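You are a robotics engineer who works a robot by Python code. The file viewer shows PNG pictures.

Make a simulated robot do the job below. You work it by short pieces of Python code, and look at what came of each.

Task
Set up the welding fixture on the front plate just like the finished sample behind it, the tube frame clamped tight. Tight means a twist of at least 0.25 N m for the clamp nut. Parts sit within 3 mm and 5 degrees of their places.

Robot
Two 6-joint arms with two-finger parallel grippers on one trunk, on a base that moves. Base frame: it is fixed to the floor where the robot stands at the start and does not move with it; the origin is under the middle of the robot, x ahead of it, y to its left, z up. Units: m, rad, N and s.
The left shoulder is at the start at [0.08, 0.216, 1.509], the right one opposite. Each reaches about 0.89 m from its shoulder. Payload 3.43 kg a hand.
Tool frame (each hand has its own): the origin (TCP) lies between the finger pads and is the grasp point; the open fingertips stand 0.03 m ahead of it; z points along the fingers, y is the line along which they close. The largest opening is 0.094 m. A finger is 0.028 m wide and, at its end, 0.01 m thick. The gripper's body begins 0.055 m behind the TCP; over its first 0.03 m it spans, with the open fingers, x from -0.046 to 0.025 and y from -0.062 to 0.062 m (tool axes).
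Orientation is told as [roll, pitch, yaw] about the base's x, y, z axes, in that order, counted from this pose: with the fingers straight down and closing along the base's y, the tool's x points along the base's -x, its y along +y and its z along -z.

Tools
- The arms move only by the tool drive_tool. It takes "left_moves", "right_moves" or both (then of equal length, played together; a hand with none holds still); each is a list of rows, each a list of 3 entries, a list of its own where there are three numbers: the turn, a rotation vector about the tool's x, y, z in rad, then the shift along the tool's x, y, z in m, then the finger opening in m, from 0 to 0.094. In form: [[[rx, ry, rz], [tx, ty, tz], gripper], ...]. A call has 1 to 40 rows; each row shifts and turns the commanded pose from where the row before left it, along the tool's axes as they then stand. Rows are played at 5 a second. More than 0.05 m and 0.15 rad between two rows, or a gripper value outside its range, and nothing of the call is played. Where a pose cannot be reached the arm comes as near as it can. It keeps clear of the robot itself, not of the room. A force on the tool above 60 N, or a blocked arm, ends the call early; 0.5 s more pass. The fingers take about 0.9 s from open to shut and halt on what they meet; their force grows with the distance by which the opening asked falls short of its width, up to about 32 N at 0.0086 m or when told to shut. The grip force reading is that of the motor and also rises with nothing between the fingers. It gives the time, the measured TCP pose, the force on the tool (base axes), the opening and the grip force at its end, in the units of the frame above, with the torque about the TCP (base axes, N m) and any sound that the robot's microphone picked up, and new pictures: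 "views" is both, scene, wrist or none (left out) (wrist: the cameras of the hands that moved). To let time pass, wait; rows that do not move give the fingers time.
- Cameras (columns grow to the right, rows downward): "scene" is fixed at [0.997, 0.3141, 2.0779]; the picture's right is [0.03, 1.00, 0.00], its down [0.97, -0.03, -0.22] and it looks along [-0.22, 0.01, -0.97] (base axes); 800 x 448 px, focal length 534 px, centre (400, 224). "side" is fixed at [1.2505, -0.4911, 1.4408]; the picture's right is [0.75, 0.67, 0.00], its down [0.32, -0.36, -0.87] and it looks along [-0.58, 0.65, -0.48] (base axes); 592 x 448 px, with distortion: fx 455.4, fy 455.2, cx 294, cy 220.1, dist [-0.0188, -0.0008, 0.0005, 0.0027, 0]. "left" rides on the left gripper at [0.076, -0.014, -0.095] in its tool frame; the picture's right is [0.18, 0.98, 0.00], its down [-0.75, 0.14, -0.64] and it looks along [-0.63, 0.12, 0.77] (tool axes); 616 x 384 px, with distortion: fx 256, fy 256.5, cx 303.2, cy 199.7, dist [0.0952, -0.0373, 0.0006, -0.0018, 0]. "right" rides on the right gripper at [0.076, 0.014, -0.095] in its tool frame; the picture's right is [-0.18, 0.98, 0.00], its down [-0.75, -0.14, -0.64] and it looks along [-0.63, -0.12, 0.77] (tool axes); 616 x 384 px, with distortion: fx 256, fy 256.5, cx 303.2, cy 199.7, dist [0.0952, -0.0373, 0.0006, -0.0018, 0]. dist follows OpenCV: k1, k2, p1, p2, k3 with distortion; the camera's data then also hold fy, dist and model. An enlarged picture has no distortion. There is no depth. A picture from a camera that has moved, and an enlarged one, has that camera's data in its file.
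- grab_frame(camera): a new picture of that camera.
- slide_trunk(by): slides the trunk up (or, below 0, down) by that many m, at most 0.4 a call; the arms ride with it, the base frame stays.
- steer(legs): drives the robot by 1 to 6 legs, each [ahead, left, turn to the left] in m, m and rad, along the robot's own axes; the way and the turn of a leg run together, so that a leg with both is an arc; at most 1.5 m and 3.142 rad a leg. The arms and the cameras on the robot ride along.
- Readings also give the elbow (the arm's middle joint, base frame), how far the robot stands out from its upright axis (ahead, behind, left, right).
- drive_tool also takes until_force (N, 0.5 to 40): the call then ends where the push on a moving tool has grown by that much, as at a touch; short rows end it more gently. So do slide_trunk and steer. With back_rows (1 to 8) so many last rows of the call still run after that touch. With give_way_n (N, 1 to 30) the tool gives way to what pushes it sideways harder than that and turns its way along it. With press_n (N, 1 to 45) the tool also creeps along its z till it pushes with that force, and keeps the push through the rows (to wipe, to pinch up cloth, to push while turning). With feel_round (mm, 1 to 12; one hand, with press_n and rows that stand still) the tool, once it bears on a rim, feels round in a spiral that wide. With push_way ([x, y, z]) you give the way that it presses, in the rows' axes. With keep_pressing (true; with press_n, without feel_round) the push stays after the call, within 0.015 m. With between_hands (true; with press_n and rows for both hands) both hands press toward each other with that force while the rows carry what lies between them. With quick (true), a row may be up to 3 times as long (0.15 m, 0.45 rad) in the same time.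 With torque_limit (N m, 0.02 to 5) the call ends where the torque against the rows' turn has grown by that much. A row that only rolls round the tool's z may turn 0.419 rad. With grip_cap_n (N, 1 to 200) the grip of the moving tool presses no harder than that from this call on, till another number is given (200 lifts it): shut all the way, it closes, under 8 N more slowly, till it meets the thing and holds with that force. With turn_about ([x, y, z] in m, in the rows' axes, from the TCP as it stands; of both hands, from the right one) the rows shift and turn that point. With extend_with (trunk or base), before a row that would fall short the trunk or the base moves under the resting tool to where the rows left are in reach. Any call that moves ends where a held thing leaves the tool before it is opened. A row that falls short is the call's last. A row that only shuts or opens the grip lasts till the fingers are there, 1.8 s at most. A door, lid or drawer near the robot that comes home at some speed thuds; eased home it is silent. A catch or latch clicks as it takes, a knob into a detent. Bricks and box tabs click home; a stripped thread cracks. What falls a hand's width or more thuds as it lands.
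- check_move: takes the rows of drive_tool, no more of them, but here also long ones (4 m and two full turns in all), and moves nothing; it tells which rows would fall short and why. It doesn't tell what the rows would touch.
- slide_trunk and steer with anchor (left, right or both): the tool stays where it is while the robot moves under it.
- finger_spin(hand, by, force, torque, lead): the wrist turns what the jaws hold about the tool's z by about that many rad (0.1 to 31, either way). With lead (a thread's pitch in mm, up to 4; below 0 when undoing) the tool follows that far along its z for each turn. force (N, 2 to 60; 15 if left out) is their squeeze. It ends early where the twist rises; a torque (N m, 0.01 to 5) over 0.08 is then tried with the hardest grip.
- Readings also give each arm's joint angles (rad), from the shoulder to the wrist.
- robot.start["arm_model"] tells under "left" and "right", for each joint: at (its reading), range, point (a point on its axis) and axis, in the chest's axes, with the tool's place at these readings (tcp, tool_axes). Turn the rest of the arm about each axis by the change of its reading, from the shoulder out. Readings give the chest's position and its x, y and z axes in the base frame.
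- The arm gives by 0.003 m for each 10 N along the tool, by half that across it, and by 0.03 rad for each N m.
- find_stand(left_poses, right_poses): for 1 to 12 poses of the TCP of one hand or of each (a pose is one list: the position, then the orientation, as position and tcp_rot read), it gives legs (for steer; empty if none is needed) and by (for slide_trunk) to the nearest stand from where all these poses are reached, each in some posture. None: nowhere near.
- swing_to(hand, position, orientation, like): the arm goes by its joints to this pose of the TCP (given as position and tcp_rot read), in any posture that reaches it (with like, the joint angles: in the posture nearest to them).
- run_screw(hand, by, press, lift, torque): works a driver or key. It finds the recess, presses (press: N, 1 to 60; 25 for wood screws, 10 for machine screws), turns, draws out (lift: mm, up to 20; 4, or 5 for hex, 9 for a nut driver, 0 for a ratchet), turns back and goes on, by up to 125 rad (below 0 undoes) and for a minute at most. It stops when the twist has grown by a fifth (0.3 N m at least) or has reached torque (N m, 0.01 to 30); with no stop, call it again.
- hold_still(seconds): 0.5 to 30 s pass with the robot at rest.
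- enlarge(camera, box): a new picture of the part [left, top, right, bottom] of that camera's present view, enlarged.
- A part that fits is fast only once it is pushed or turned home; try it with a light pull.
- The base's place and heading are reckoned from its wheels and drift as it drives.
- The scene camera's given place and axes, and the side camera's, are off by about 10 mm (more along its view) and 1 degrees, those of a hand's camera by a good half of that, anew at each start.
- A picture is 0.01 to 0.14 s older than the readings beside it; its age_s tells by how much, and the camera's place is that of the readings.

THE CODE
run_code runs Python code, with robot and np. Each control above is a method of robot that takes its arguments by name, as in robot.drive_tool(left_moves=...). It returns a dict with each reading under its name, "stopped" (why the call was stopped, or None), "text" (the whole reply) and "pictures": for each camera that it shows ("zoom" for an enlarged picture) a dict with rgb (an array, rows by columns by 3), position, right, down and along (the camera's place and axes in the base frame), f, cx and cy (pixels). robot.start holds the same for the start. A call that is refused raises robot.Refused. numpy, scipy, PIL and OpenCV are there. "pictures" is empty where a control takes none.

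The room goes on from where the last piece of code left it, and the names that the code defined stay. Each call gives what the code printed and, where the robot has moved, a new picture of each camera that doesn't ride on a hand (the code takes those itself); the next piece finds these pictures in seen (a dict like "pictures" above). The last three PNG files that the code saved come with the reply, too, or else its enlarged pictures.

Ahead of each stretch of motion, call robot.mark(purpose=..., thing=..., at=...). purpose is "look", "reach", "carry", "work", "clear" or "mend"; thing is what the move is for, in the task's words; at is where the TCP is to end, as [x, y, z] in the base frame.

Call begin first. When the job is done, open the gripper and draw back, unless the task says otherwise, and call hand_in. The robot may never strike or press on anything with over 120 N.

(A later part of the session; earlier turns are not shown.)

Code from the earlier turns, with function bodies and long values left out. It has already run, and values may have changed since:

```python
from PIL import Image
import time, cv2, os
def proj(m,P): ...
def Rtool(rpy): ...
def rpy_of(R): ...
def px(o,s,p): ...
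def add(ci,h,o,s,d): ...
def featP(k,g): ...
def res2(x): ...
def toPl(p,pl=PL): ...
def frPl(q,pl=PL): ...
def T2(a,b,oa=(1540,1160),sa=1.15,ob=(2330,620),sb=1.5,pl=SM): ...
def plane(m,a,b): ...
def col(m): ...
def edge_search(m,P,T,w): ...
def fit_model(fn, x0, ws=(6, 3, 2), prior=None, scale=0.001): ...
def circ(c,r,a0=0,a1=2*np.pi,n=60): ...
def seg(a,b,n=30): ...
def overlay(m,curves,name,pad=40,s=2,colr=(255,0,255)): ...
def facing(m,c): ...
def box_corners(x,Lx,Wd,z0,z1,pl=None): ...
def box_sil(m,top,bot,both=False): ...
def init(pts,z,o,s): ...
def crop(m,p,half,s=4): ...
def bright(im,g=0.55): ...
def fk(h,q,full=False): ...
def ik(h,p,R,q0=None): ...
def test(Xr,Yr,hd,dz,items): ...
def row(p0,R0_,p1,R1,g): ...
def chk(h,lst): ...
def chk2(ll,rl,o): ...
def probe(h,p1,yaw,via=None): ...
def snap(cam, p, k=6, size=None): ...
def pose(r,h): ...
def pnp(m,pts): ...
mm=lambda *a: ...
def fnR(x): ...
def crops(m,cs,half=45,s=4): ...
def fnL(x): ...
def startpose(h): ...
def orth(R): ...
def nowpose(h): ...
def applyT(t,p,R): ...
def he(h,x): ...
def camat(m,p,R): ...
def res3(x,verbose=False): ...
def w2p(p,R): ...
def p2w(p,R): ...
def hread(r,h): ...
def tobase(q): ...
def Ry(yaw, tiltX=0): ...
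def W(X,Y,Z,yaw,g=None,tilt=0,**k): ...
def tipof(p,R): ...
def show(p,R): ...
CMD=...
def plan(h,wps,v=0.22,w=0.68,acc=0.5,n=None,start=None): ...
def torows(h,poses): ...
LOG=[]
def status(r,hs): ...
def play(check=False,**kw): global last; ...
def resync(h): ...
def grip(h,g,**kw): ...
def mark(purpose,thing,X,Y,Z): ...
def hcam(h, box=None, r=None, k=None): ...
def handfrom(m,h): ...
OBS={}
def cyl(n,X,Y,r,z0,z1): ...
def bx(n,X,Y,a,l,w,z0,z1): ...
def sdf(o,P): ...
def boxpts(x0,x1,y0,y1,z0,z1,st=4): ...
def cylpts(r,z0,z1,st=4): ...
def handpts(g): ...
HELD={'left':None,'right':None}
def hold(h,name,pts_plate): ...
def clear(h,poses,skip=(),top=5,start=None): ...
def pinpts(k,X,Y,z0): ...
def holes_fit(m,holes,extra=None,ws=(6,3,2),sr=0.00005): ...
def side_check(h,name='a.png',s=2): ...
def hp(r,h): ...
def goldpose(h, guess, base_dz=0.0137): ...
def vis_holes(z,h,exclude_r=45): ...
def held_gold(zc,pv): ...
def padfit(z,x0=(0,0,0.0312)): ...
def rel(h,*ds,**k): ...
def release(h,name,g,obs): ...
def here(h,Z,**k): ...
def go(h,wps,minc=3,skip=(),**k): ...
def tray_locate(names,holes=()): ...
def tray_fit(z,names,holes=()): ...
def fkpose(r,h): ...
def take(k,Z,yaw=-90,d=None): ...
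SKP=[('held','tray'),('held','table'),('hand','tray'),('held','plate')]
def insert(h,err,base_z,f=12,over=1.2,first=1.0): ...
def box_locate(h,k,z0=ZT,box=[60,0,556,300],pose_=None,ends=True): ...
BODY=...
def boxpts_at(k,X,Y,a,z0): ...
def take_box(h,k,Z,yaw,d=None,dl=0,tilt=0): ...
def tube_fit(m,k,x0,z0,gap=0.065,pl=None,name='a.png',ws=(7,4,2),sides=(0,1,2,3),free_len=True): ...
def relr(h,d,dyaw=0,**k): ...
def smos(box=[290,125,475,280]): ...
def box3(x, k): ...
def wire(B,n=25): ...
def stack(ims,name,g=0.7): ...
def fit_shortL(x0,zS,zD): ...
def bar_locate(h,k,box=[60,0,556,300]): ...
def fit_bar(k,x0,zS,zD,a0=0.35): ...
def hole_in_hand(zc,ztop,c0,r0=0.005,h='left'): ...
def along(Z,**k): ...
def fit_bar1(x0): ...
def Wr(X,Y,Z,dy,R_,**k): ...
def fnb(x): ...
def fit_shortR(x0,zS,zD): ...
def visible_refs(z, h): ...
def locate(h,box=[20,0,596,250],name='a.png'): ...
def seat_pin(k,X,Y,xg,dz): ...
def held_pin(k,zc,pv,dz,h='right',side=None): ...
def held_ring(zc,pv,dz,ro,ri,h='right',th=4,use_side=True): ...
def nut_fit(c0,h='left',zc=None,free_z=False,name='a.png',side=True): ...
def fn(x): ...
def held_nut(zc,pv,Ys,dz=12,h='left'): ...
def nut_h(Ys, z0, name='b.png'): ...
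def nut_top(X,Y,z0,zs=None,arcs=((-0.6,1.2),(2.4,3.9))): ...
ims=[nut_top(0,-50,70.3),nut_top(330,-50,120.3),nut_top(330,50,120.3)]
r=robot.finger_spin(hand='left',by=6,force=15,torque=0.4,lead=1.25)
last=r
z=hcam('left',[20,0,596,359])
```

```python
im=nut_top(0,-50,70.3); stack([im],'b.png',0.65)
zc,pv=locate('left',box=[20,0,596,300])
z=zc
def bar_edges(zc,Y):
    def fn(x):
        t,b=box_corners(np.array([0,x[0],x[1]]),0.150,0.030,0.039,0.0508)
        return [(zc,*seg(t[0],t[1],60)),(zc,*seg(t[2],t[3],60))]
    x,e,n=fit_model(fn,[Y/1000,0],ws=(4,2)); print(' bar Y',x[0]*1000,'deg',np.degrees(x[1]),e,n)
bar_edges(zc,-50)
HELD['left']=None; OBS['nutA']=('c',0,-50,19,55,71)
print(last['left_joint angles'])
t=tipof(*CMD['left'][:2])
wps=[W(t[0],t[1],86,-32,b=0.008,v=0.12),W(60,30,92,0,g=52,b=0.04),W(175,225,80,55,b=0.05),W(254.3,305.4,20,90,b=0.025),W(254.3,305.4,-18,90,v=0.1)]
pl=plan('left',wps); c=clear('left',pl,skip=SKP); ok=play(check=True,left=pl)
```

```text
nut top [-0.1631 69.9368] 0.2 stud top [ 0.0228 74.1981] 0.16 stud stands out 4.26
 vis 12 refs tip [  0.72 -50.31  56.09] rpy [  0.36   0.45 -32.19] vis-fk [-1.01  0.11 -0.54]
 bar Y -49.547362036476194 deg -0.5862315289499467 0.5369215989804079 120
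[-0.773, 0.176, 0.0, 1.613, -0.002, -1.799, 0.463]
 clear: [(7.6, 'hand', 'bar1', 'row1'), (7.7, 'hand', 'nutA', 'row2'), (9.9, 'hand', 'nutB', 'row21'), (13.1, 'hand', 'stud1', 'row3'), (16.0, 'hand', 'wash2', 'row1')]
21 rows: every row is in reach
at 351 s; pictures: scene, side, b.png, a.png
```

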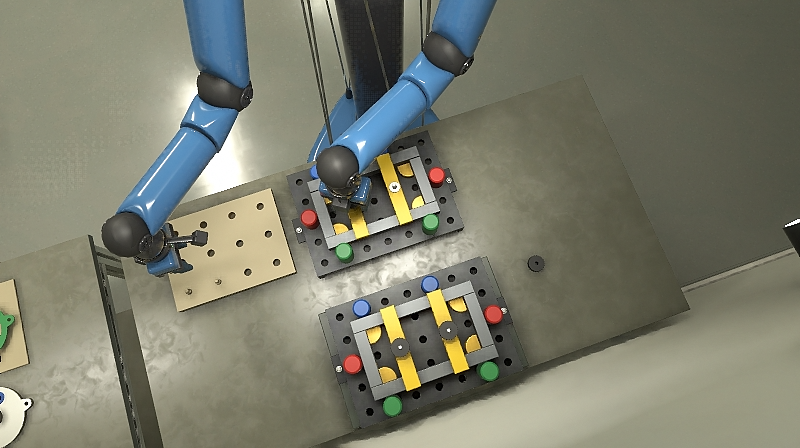

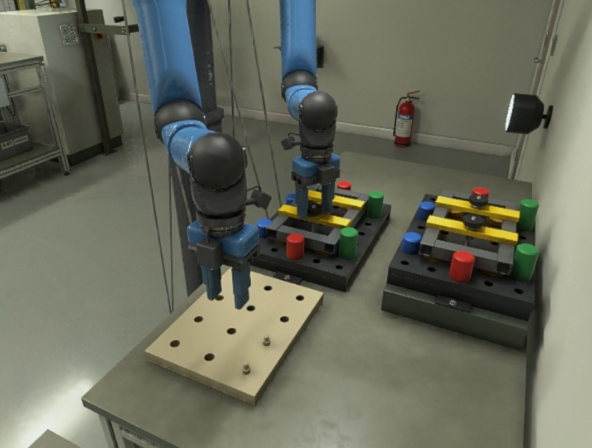

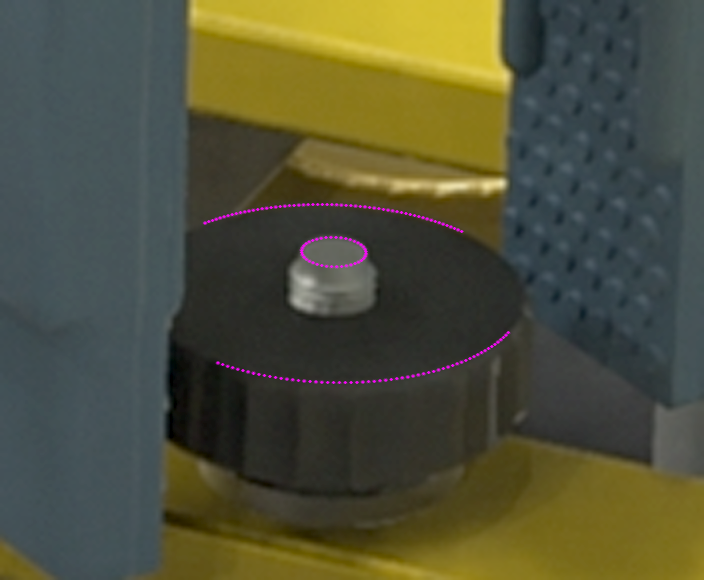

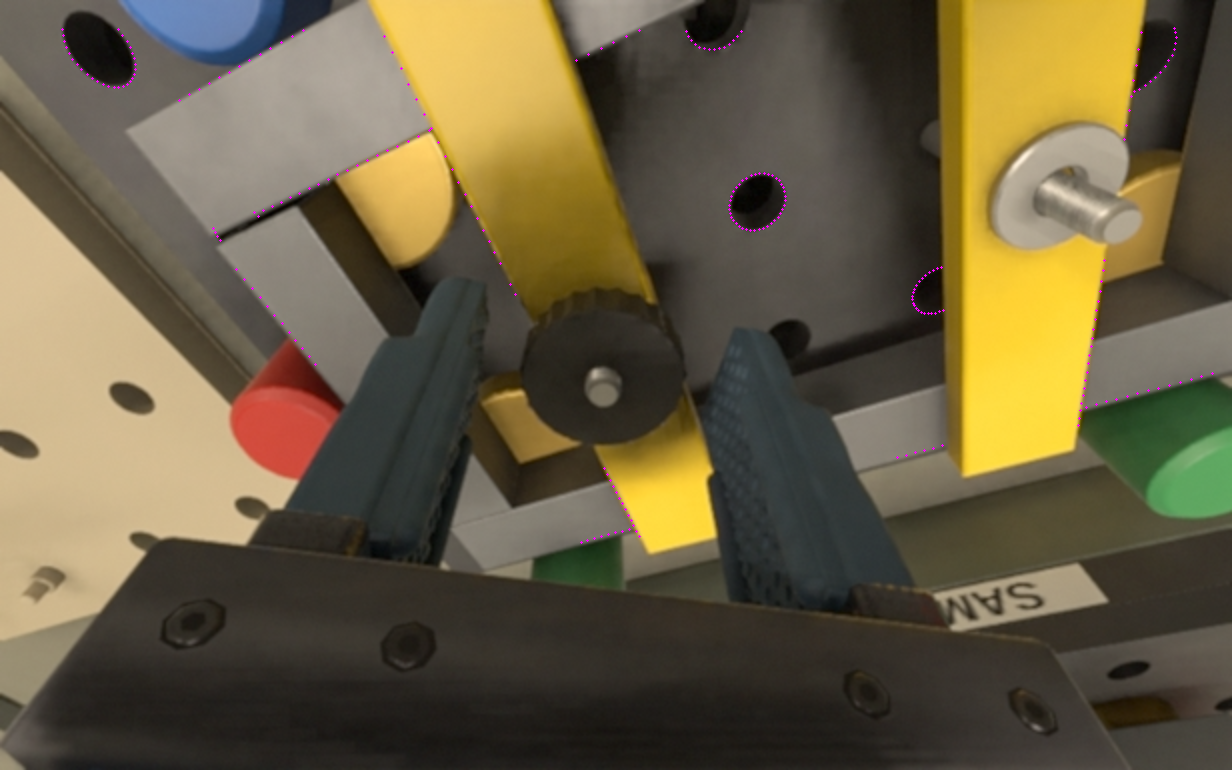

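```python
print(BODY.min(0),BODY.max(0)); c=clear('left',pl,skip=SKP,top=12)
mark('reach','second clamp nut',254.3,305.4,-37)
r=play(left=pl); assert not r['stopped']
xn=nut_fit([254.3,305.4,-25])
```

```text
[ -47.4639  -49.     -250.    ] [110.  49. -55.]
 clear: [(7.6, 'hand', 'bar1', 'row1'), (7.7, 'hand', 'nutA', 'row2'), (9.9, 'hand', 'nutB', 'row21'), (13.1, 'hand', 'stud1', 'row3'), (16.0, 'hand', 'wash2', 'row1'), (21.0, 'hand', 'sample', 'row15'), (22.0, 'hand', 'table', 'row21'), (24.0, 'hand', 'shortR', 'row1'), (25.9, 'hand', 'green2', 'row11'), (29.0, 'hand', 'tubeB', 'row1'), (31.4, 'hand', 'tubeA', 'row1'), (33.4, 'hand', 'stud2', 'row5')]
 left: fk tip [252.29 306.38 -17.87] rpy [ 0.1  -0.11 90.04] | fk-cmd [-1.96  0.92  0.13] read-fk [ 1.1 -0.5 -1. ] F [ 0.7 -0.5 -0.3] T [0.01 0.03 0.01] w 52.3 gf 0.1
 t 355.9 stopped: None trunk [-0.84, 0.0] ["left joints allow a turn about the tool's z of: [4.538, -1.396]"]
 nut by hand cam [254.6834 305.7846   4.2913  18.0303] 0.04424560187030134
 in tool frame [ 0.6111 -2.4059 37.125 ]
at 356 s; pictures: scene, side, a.png
```

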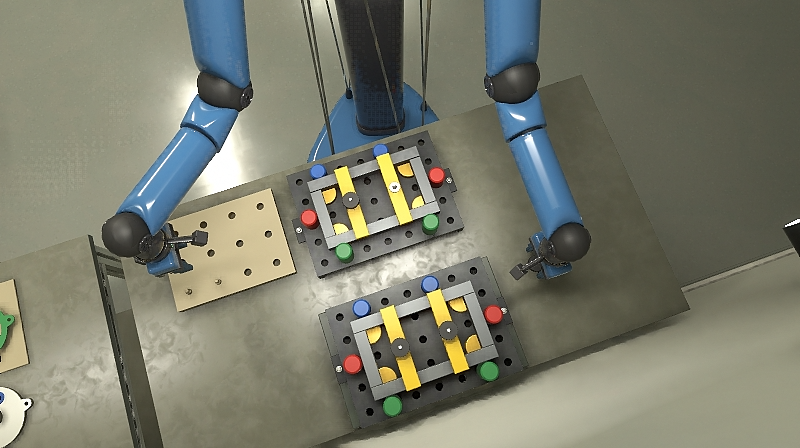

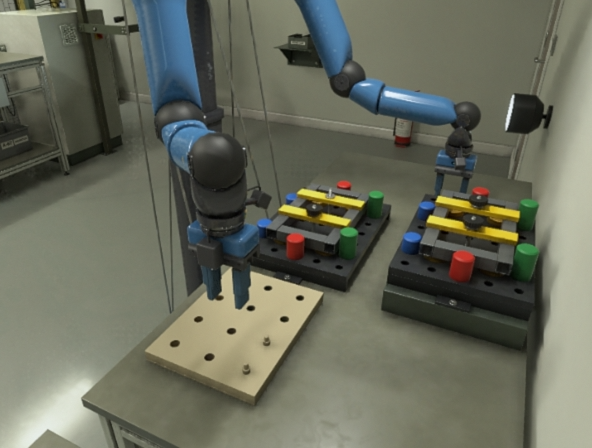

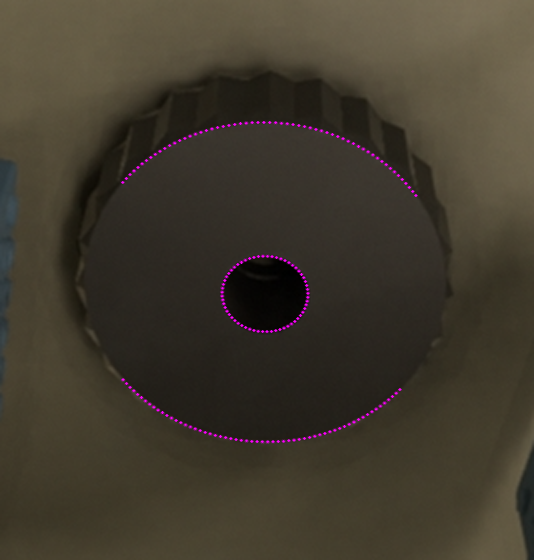

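```python
resync('left')
r=play(left=plan('left',[W(xn[0]-0.4,xn[1],-23,90,b=0.003),W(xn[0]-0.4,xn[1],-36.5,90)],v=0.04)); assert not r['stopped']
xn2=nut_fit([xn[0],xn[1],-25],name=None)
t=tipof(*hp(last,'left')); assert abs(xn2[1]-t[1])<1.3 and abs(xn2[0]-t[0])<2.5 and -38.8<t[2]<-35
r=grip('left',0); assert r['left_grasp_force']>25 and 0.033<r['left_width']<0.040
t=tipof(*hp(last,'left')); xn2=nut_fit([t[0],t[1],-25],name=None)
hold('left','nutB',np.vstack([cylpts(19,-36,-25),cylpts(12,-40,-36)])+[t[0],t[1],0])
t=tipof(*CMD['left'][:2])
wps=[W(t[0],t[1],t[2]+40,90,b=0.025,v=0.14),W(170,245,86,90,b=0.05),W(70,125,97,90,b=0.04),W(-0.5,50,95,90,b=0.01),W(-0.5,50,82,90,v=0.06)]
pl=plan('left',wps); c=clear('left',pl,skip=SKP+[('hand','table')],top=8); ok=play(check=True,left=pl); assert ok and c>2
mark('carry','second clamp nut',0,50,63)
r=play(left=pl); print(r['left_width'])
zc,pv=locate('left'); xnn,xs=held_nut(zc,pv,50)
```

```text
left: fk tip [254.44 306.38 -36.34] rpy [ 0.15 -0.11 90.04] | fk-cmd [0.23 0.54 0.16] read-fk [-0.  -2.1 -0.8] F [0.4 0.4 0.1] T [-0.02  0.01 -0.04] w 52.3 gf 0.1
 t 356.9 stopped: None trunk [-0.84, 0.0] ["left joints allow a turn about the tool's z of: [4.538, -1.396]"]
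 nut by hand cam [254.8385 306.3151   4.2938  18.024 ] 0.23288797090821226
 in tool frame [ 0.0454 -0.3725 18.6592]
 left: fk tip [254.92 305.45 -36.63] rpy [ 0.15 -0.11 89.92] | fk-cmd [ 0.72 -0.4  -0.13] read-fk [ 0.  -0.4 -0.3] F [-0.  -0.4  0.6] T [-0.03  0.02  0.  ] w 36.2 gf 31.9
 t 358.0 stopped: None trunk [-0.84, 0.0] ["left joints allow a turn about the tool's z of: [4.538, -1.396]"]
 nut by hand cam [254.9909 305.3531   4.2857  17.9567] 0.004091834890430504
 in tool frame [ 0.0691 -0.0369 18.3665]
 clear: [(4.3, 'held', 'stud2', 'row13'), (15.6, 'hand', 'stud2', 'row13'), (23.6, 'held', 'wash1', 'row13'), (27.6, 'hand', 'wash1', 'row13'), (27.6, 'held', 'bar2', 'row13'), (30.1, 'hand', 'sample', 'row1'), (31.0, 'hand', 'bar2', 'row13'), (33.9, 'held', 'green2', 'row9')]
13 rows: every row is in reach
 left: fk tip [ 1.3  49.24 82.14] rpy [ 0.18 -0.06 90.02] | fk-cmd [ 1.89 -0.79  0.14] read-fk [-0.4 -1.2 -1. ] F [-0.1 -0.3 -0.2] T [-0.03 -0.    0.  ] w 36.2 gf 32.2
 t 361.1 stopped: None trunk [-0.84, 0.0] ["left joints allow a turn about the tool's z of: [5.411, -0.524]"]
0.0362
 vis 14 refs tip [ 0.39 49.74 81.12] rpy [ 0.18 -0.06 90.02] vis-fk [-0.91  0.5  -1.03]
 stud X by side [0.188] 0.2581282307812599
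 nut top [ 0.4907 49.3428 93.4126] 0.24635975142120556 from tip [ 0.1016 -0.3976 12.2962]
at 361 s; pictures: scene, side, a.png, b.png
```

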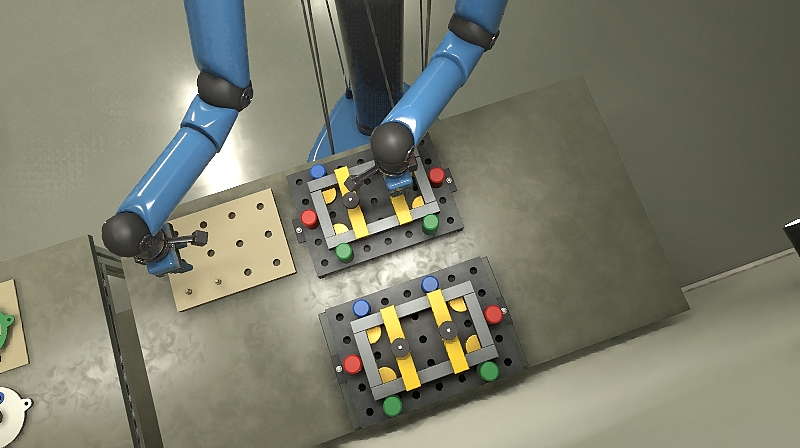

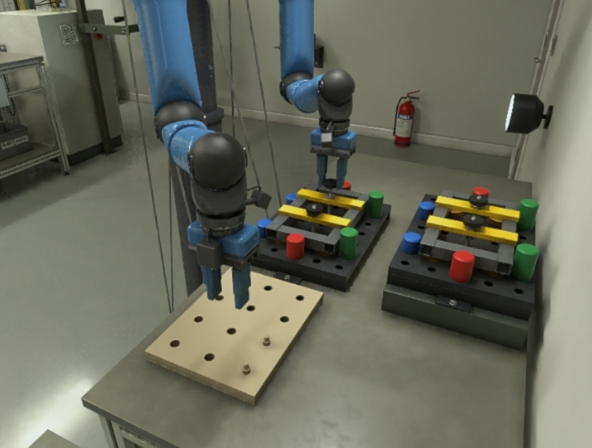

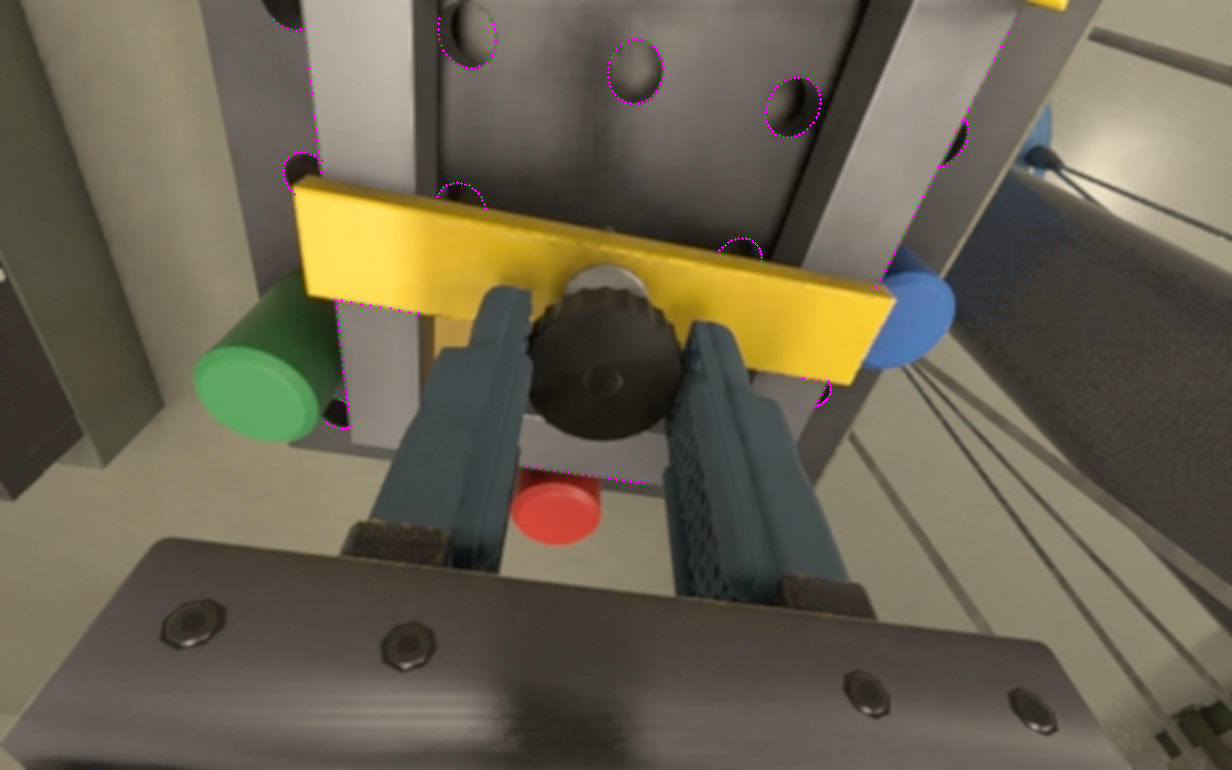

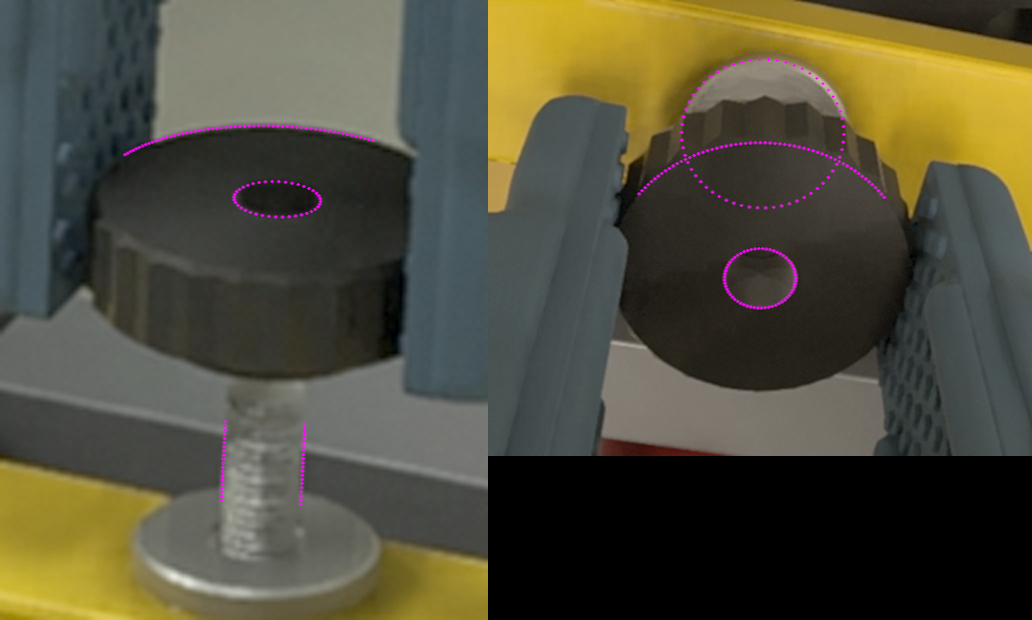

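```python
r=play(left=plan('left',[*rel('left',(-0.3,0.45,-2),b=0,v=0.012),*rel('left',(-0.3,0.45,-15.5),b=0,v=0.014),*rel('left',(-0.3,0.45,-22),v=0.006)],v=0.014),until_force=4)
if r['stopped']: resync('left')
zc,pv=locate('left',name=None); xnn,xs=held_nut(zc,pv,50)
```

```text
left: fk tip [ 0.79 49.83 76.7 ] rpy [ 0.14 -0.01 90.02] | fk-cmd [ 1.67 -0.62 16.7 ] read-fk [-0.  -2.2 -0.4] F [0.7 0.1 0. ] T [-0.05  0.01  0.  ] w 36.2 gf 32.2
 t 362.4 stopped: stopped in row 4 (left hand): the force on the tool changed by as much as was asked; the commanded pose now lies on the row's line, as far along as the tool got trunk [-0.84, 0.0] ["left joints allow a turn about the tool's z of: [5.411, -0.524]", "stopped in row 4 (left hand): the force on the tool changed by as much as was asked; the commanded pose now lies on the row's line, as far along as the tool got"]
 vis 14 refs tip [ 0.11 49.44 75.88] rpy [ 0.14 -0.01 90.02] vis-fk [-0.69 -0.39 -0.82]
 stud X by side [0.1155] 0.1988290013935135
 nut top [ 0.1875 49.2428 87.8634] 0.25788778220814973 from tip [ 0.0792 -0.1955 11.9828]
at 362 s; pictures: scene, side, b.png
```

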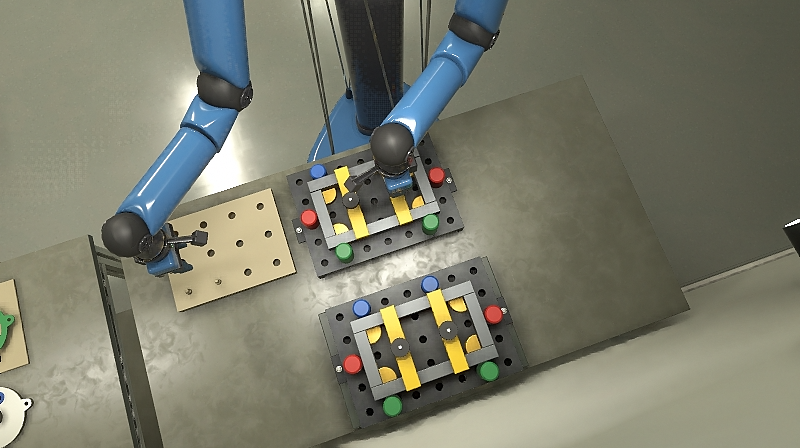

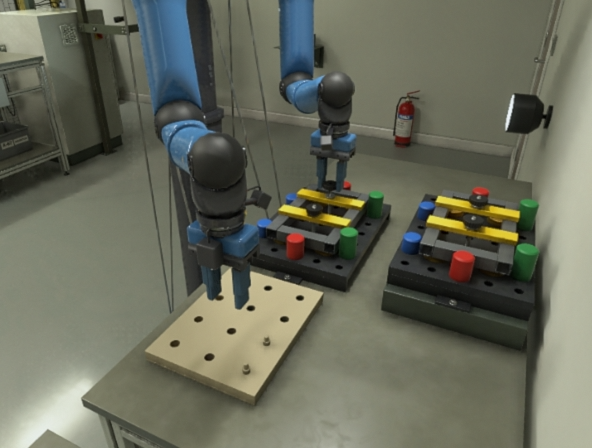

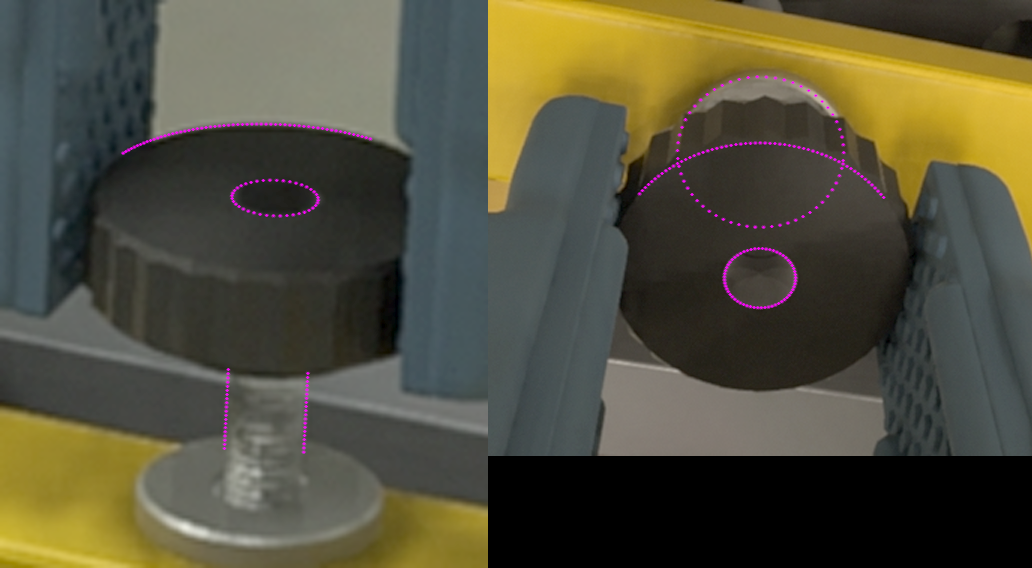

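```python
r=play(left=plan('left',[*rel('left',(-0.1,0.75,-0.3),b=0,v=0.003),*rel('left',(-0.1,0.75,-10),b=0,v=0.012),*rel('left',(-0.1,0.75,-16),v=0.006)],v=0.012),until_force=5)
if r['stopped']: resync('left')
zc,pv=locate('left',name=None); xnn,xs=held_nut(zc,pv,50)
```

```text
left: fk tip [ 0.73 50.59 64.01] rpy [ 0.26 -0.06 89.89] | fk-cmd [ 0.09 -0.02  3.3 ] read-fk [-0.7 -0.6 -2.6] F [-0.5  0.7  0.9] T [-0.05  0.07 -0.02] w 35.9 gf 32.0
 t 365.2 stopped: stopped in row 11 (left hand): the force on the tool changed by as much as was asked; the commanded pose now lies on the row's line, as far along as the tool got trunk [-0.84, 0.0] ["left joints allow a turn about the tool's z of: [5.411, -0.524]", "stopped in row 11 (left hand): the force on the tool changed by as much as was asked; the commanded pose now lies on the row's line, as far along as the tool got"]
 vis 14 refs tip [-0.14 50.45 63.1 ] rpy [ 0.26 -0.06 89.89] vis-fk [-0.87 -0.14 -0.91]
 stud X by side [0.8667] 0.4930301439501461
 nut top [-0.0408 50.0481 74.8337] 0.24583920987258373 from tip [ 0.1008 -0.405  11.7353]
at 365 s; pictures: scene, side, b.png
```

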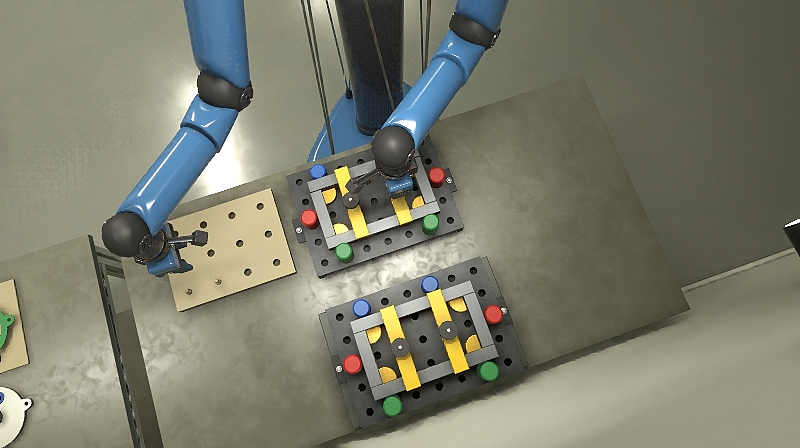

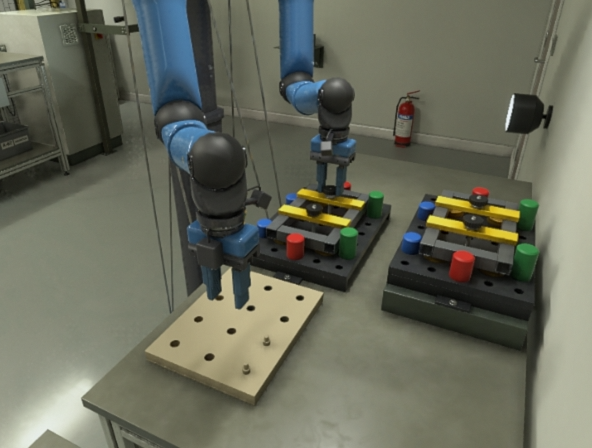

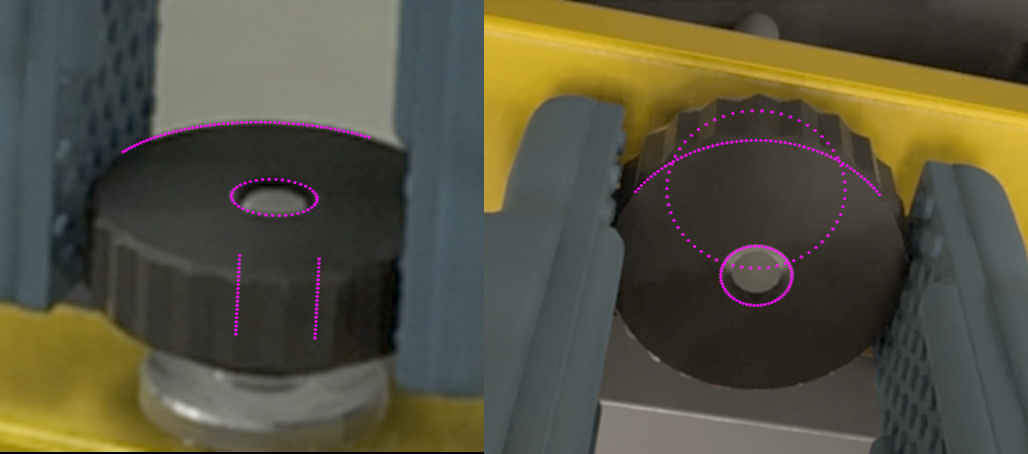

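```python
mark('work','second clamp nut',0,50,58)
rows=[[[0,0,0.3],[0,0,0.00125*0.3/(2*np.pi)],0.0]]*16
r=robot.drive_tool(left_moves=rows,press_n=4,torque_limit=0.2); last=r; LOG.append(r); resync('left'); status(r,['left'])
z=hcam('left',[200,110,420,247]); Image.fromarray(cv2.resize(bright(z['rgb'],0.65),None,fx=1.5,fy=1.5)).save('a.png')
```

```text
left: fk tip [ 0.97 49.7  62.41] rpy [  0.08  -0.06 174.83] | fk-cmd [0. 0. 0.] read-fk [-1.7  0.4  0.1] F [0.1 0.3 6.1] T [ 0.04 -0.02  0.05] w 35.8 gf 32.0
 t 368.9 stopped: None trunk [-0.84, 0.0] ["left joints allow a turn about the tool's z of: [0.524, -5.236]"]
at 369 s; pictures: scene, side, a.png
```

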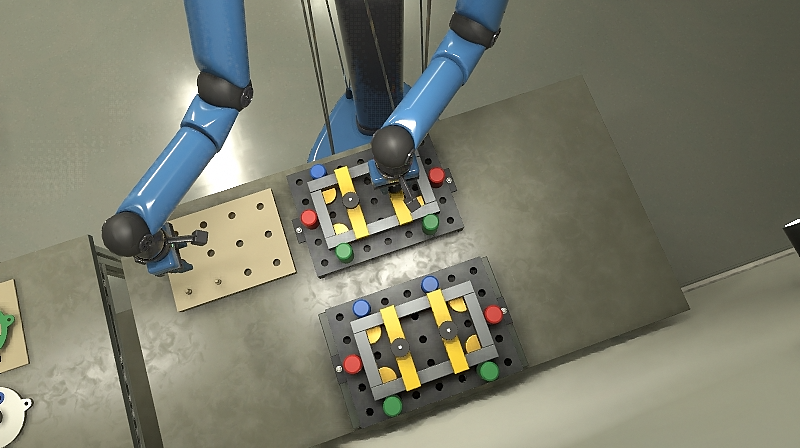

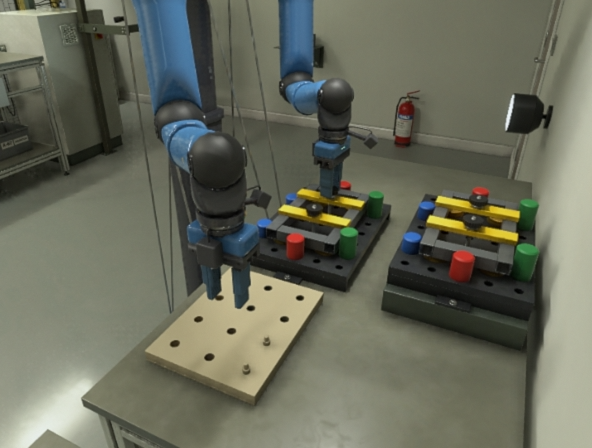

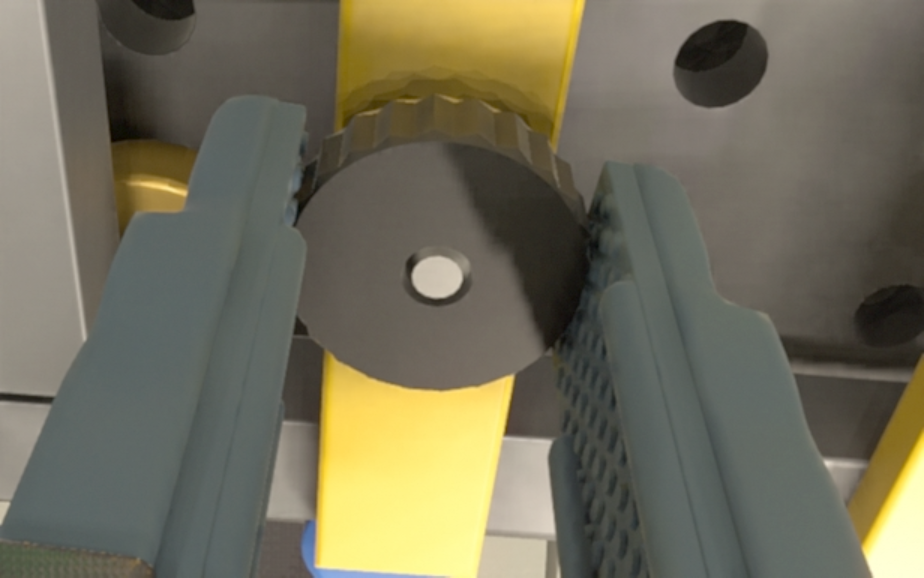

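```python
r=robot.finger_spin(hand='left',by=27,force=15,torque=0.4,lead=1.25); last=r; LOG.append(r); resync('left'); CMD['left'][2]=r['left_width']; status(r,['left'])
nut_h(50,70.7)
z=hcam('left',[200,110,420,247]); Image.fromarray(cv2.resize(bright(z['rgb'],0.65),None,fx=1.5,fy=1.5)).save('a.png')
```

```text
left: fk tip [-0.39 50.95 58.87] rpy [  0.01  -0.26 164.22] | fk-cmd [0. 0. 0.] read-fk [ 0.1 -1.8  0.2] F [-0.6 -0.9  0.4] T [-0.01  0.01  0.  ] w 54.6 gf 0.0
 t 428.8 stopped: None trunk [-0.84, 0.0] ['fingers rolled: 15.882', 'strokes: 6']
at 429 s; pictures: scene, side, b.png, a.png
```

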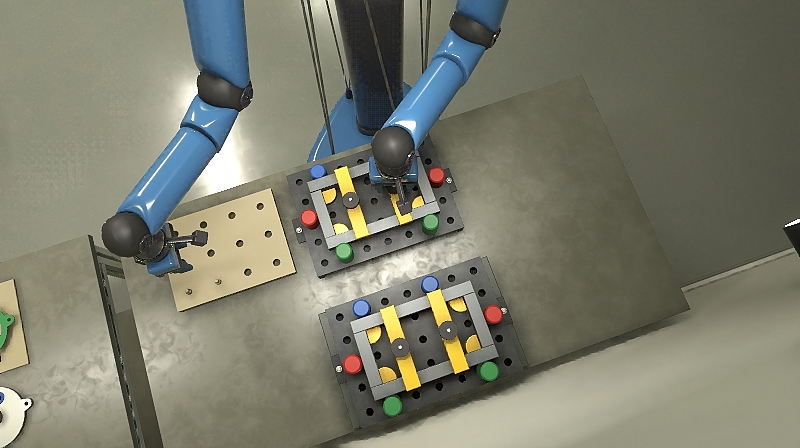

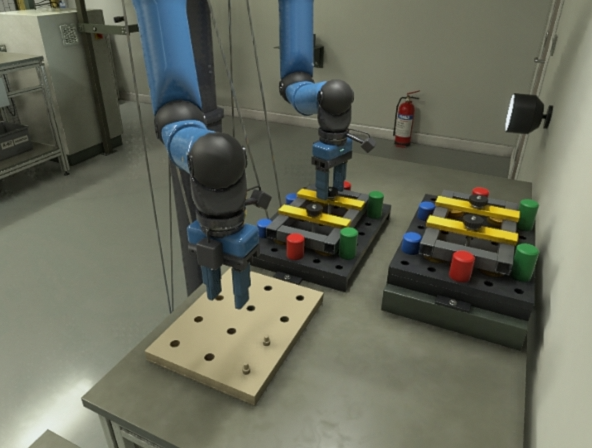

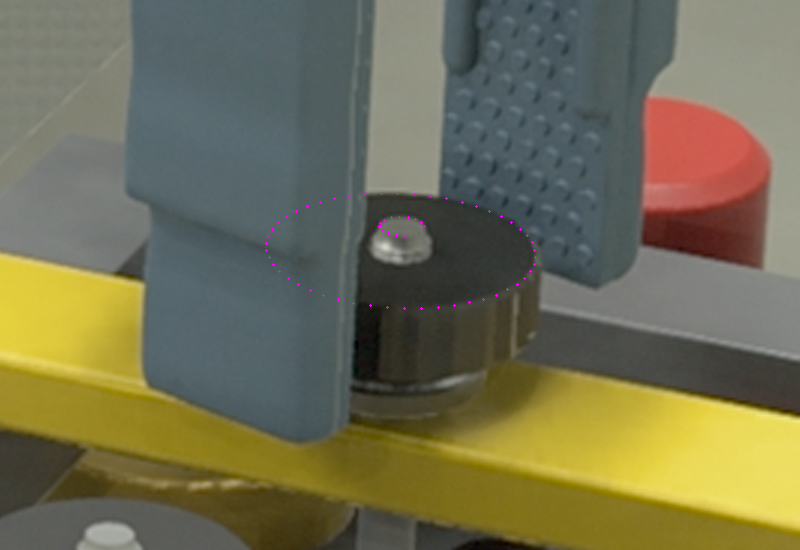

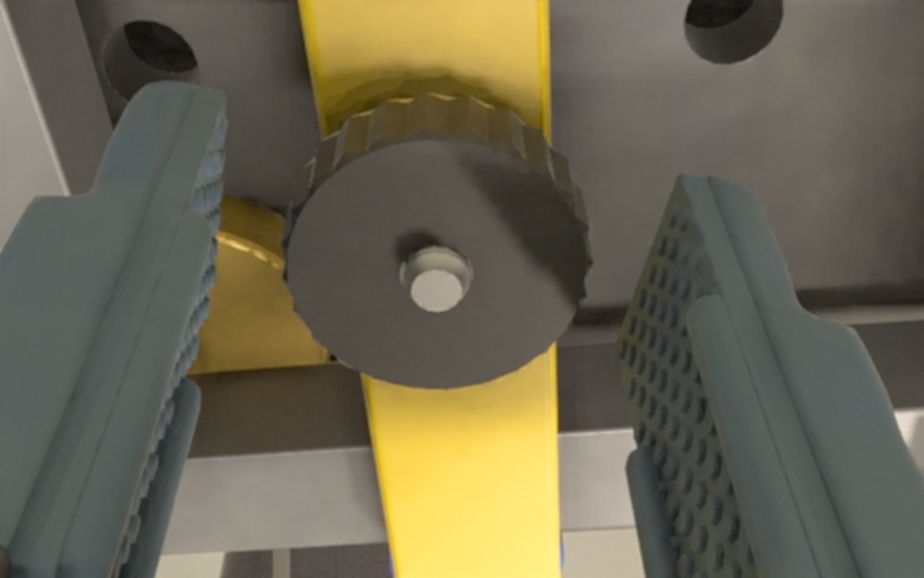

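```python
r=robot.finger_spin(hand='left',by=7,force=15,torque=0.4,lead=1.25); last=r; LOG.append(r); resync('left'); CMD['left'][2]=r['left_width']; status(r,['left'])
nut_h(50,70)
zc,pv=locate('left',box=[20,0,596,300]); bar_edges(zc,50)
```

```text
left: fk tip [ 1.02 50.36 57.32] rpy [  0.08   0.19 -87.12] | fk-cmd [0. 0. 0.] read-fk [ 0.3 -0.6  0.3] F [ 0.2  0.7 -0.4] T [ 0.01 -0.02 -0.01] w 54.5 gf 0.1
 t 470.6 stopped: the twist at the wrist rose to the torque asked for trunk [-0.84, 0.0] ['fingers rolled: 4.974', 'strokes: 5', 'stopped: the twist at the wrist rose to the torque asked for']
 vis 10 refs tip [-0.02 50.18 56.61] rpy [  0.08   0.19 -87.12] vis-fk [-1.04 -0.17 -0.71]
 bar Y 49.91541280224699 deg -0.040975070732241034 0.4988394825838305 120
at 471 s; pictures: scene, side, b.png, a.png
```

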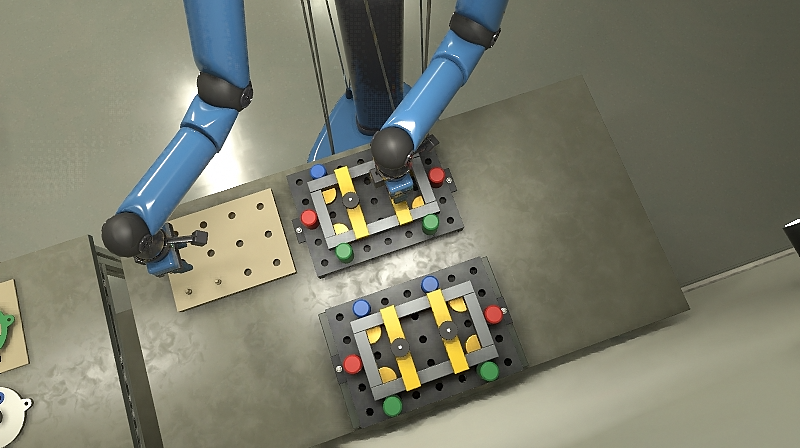

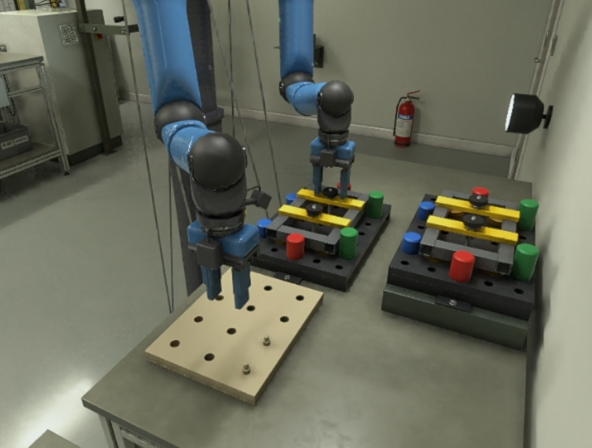

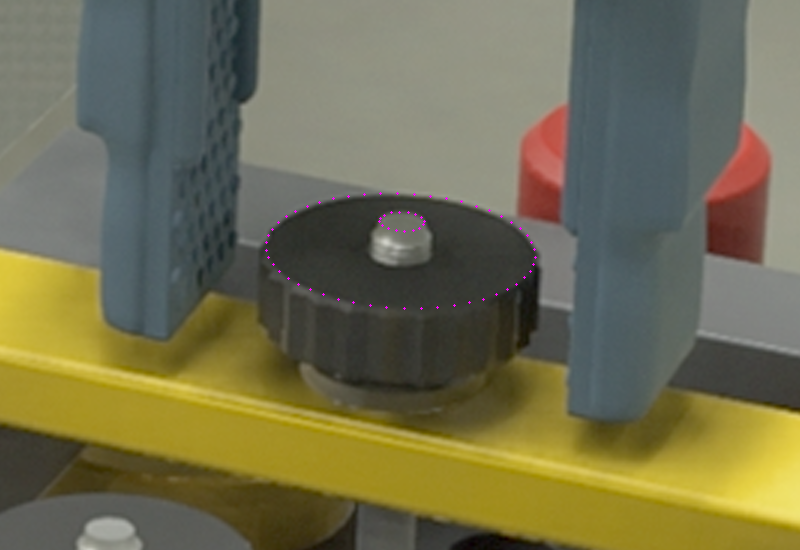

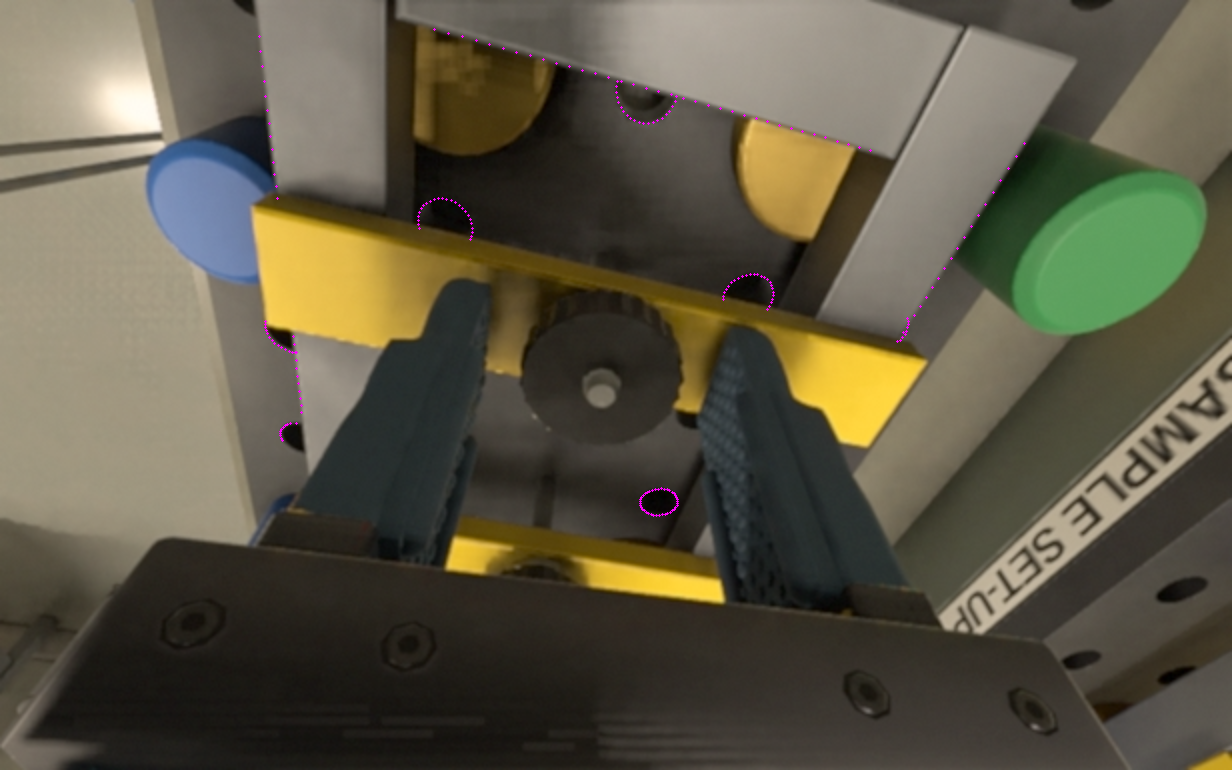

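```python
ims=[]
for X,Y,z0 in[(0,-50,70),(0,50,70),(330,-50,120.6),(330,50,120.6)]:
    for k in range(2): im=nut_top(X,Y,z0)
    zs=snap('side',frPl(mm(X,Y,z0-8))); u=proj(zs,frPl(mm(X,Y,z0-10)))
    sc=zs['f']/np.linalg.norm(zs['position']-frPl(mm(X,Y,z0)))/1000; s=14/sc
    M=np.array([[s,0,380-s*u[0]],[0,s,260-s*u[1]]]); ims.append(cv2.warpAffine(bright(zs['rgb'],0.6),M,(760,520),flags=cv2.INTER_CUBIC))
Image.fromarray(np.vstack([np.hstack(ims[:2]),np.hstack(ims[2:])])).save('a.png')
```

```text
nut top [ 0.1818 70.1245] 0.22 stud top [ 0.085  74.3421] 0.02 stud stands out 4.22
 nut top [ 0.1977 70.1425] 0.2 stud top [ 0.0844 74.3381] 0.03 stud stands out 4.2
 nut top [-0.0206 69.7632] 0.21 stud top [-0.0107 74.1154] 0.17 stud stands out 4.35
 nut top [-0.0156 69.7766] 0.25 stud top [ 0.0116 74.0712] 0.22 stud stands out 4.29
 nut top [330.1825 120.7271] 0.01 stud top [330.1242 124.2326] 0.03 stud stands out 3.51
 nut top [330.1572 120.7224] 0.01 stud top [330.1268 124.2319] 0.03 stud stands out 3.51
 nut top [330.2662 120.662 ] 0.01 stud top [330.1739 124.1229] 0.04 stud stands out 3.46
 nut top [330.2668 120.6571] 0.02 stud top [330.1738 124.1258] 0.04 stud stands out 3.47
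at 471 s; pictures: a.png
```

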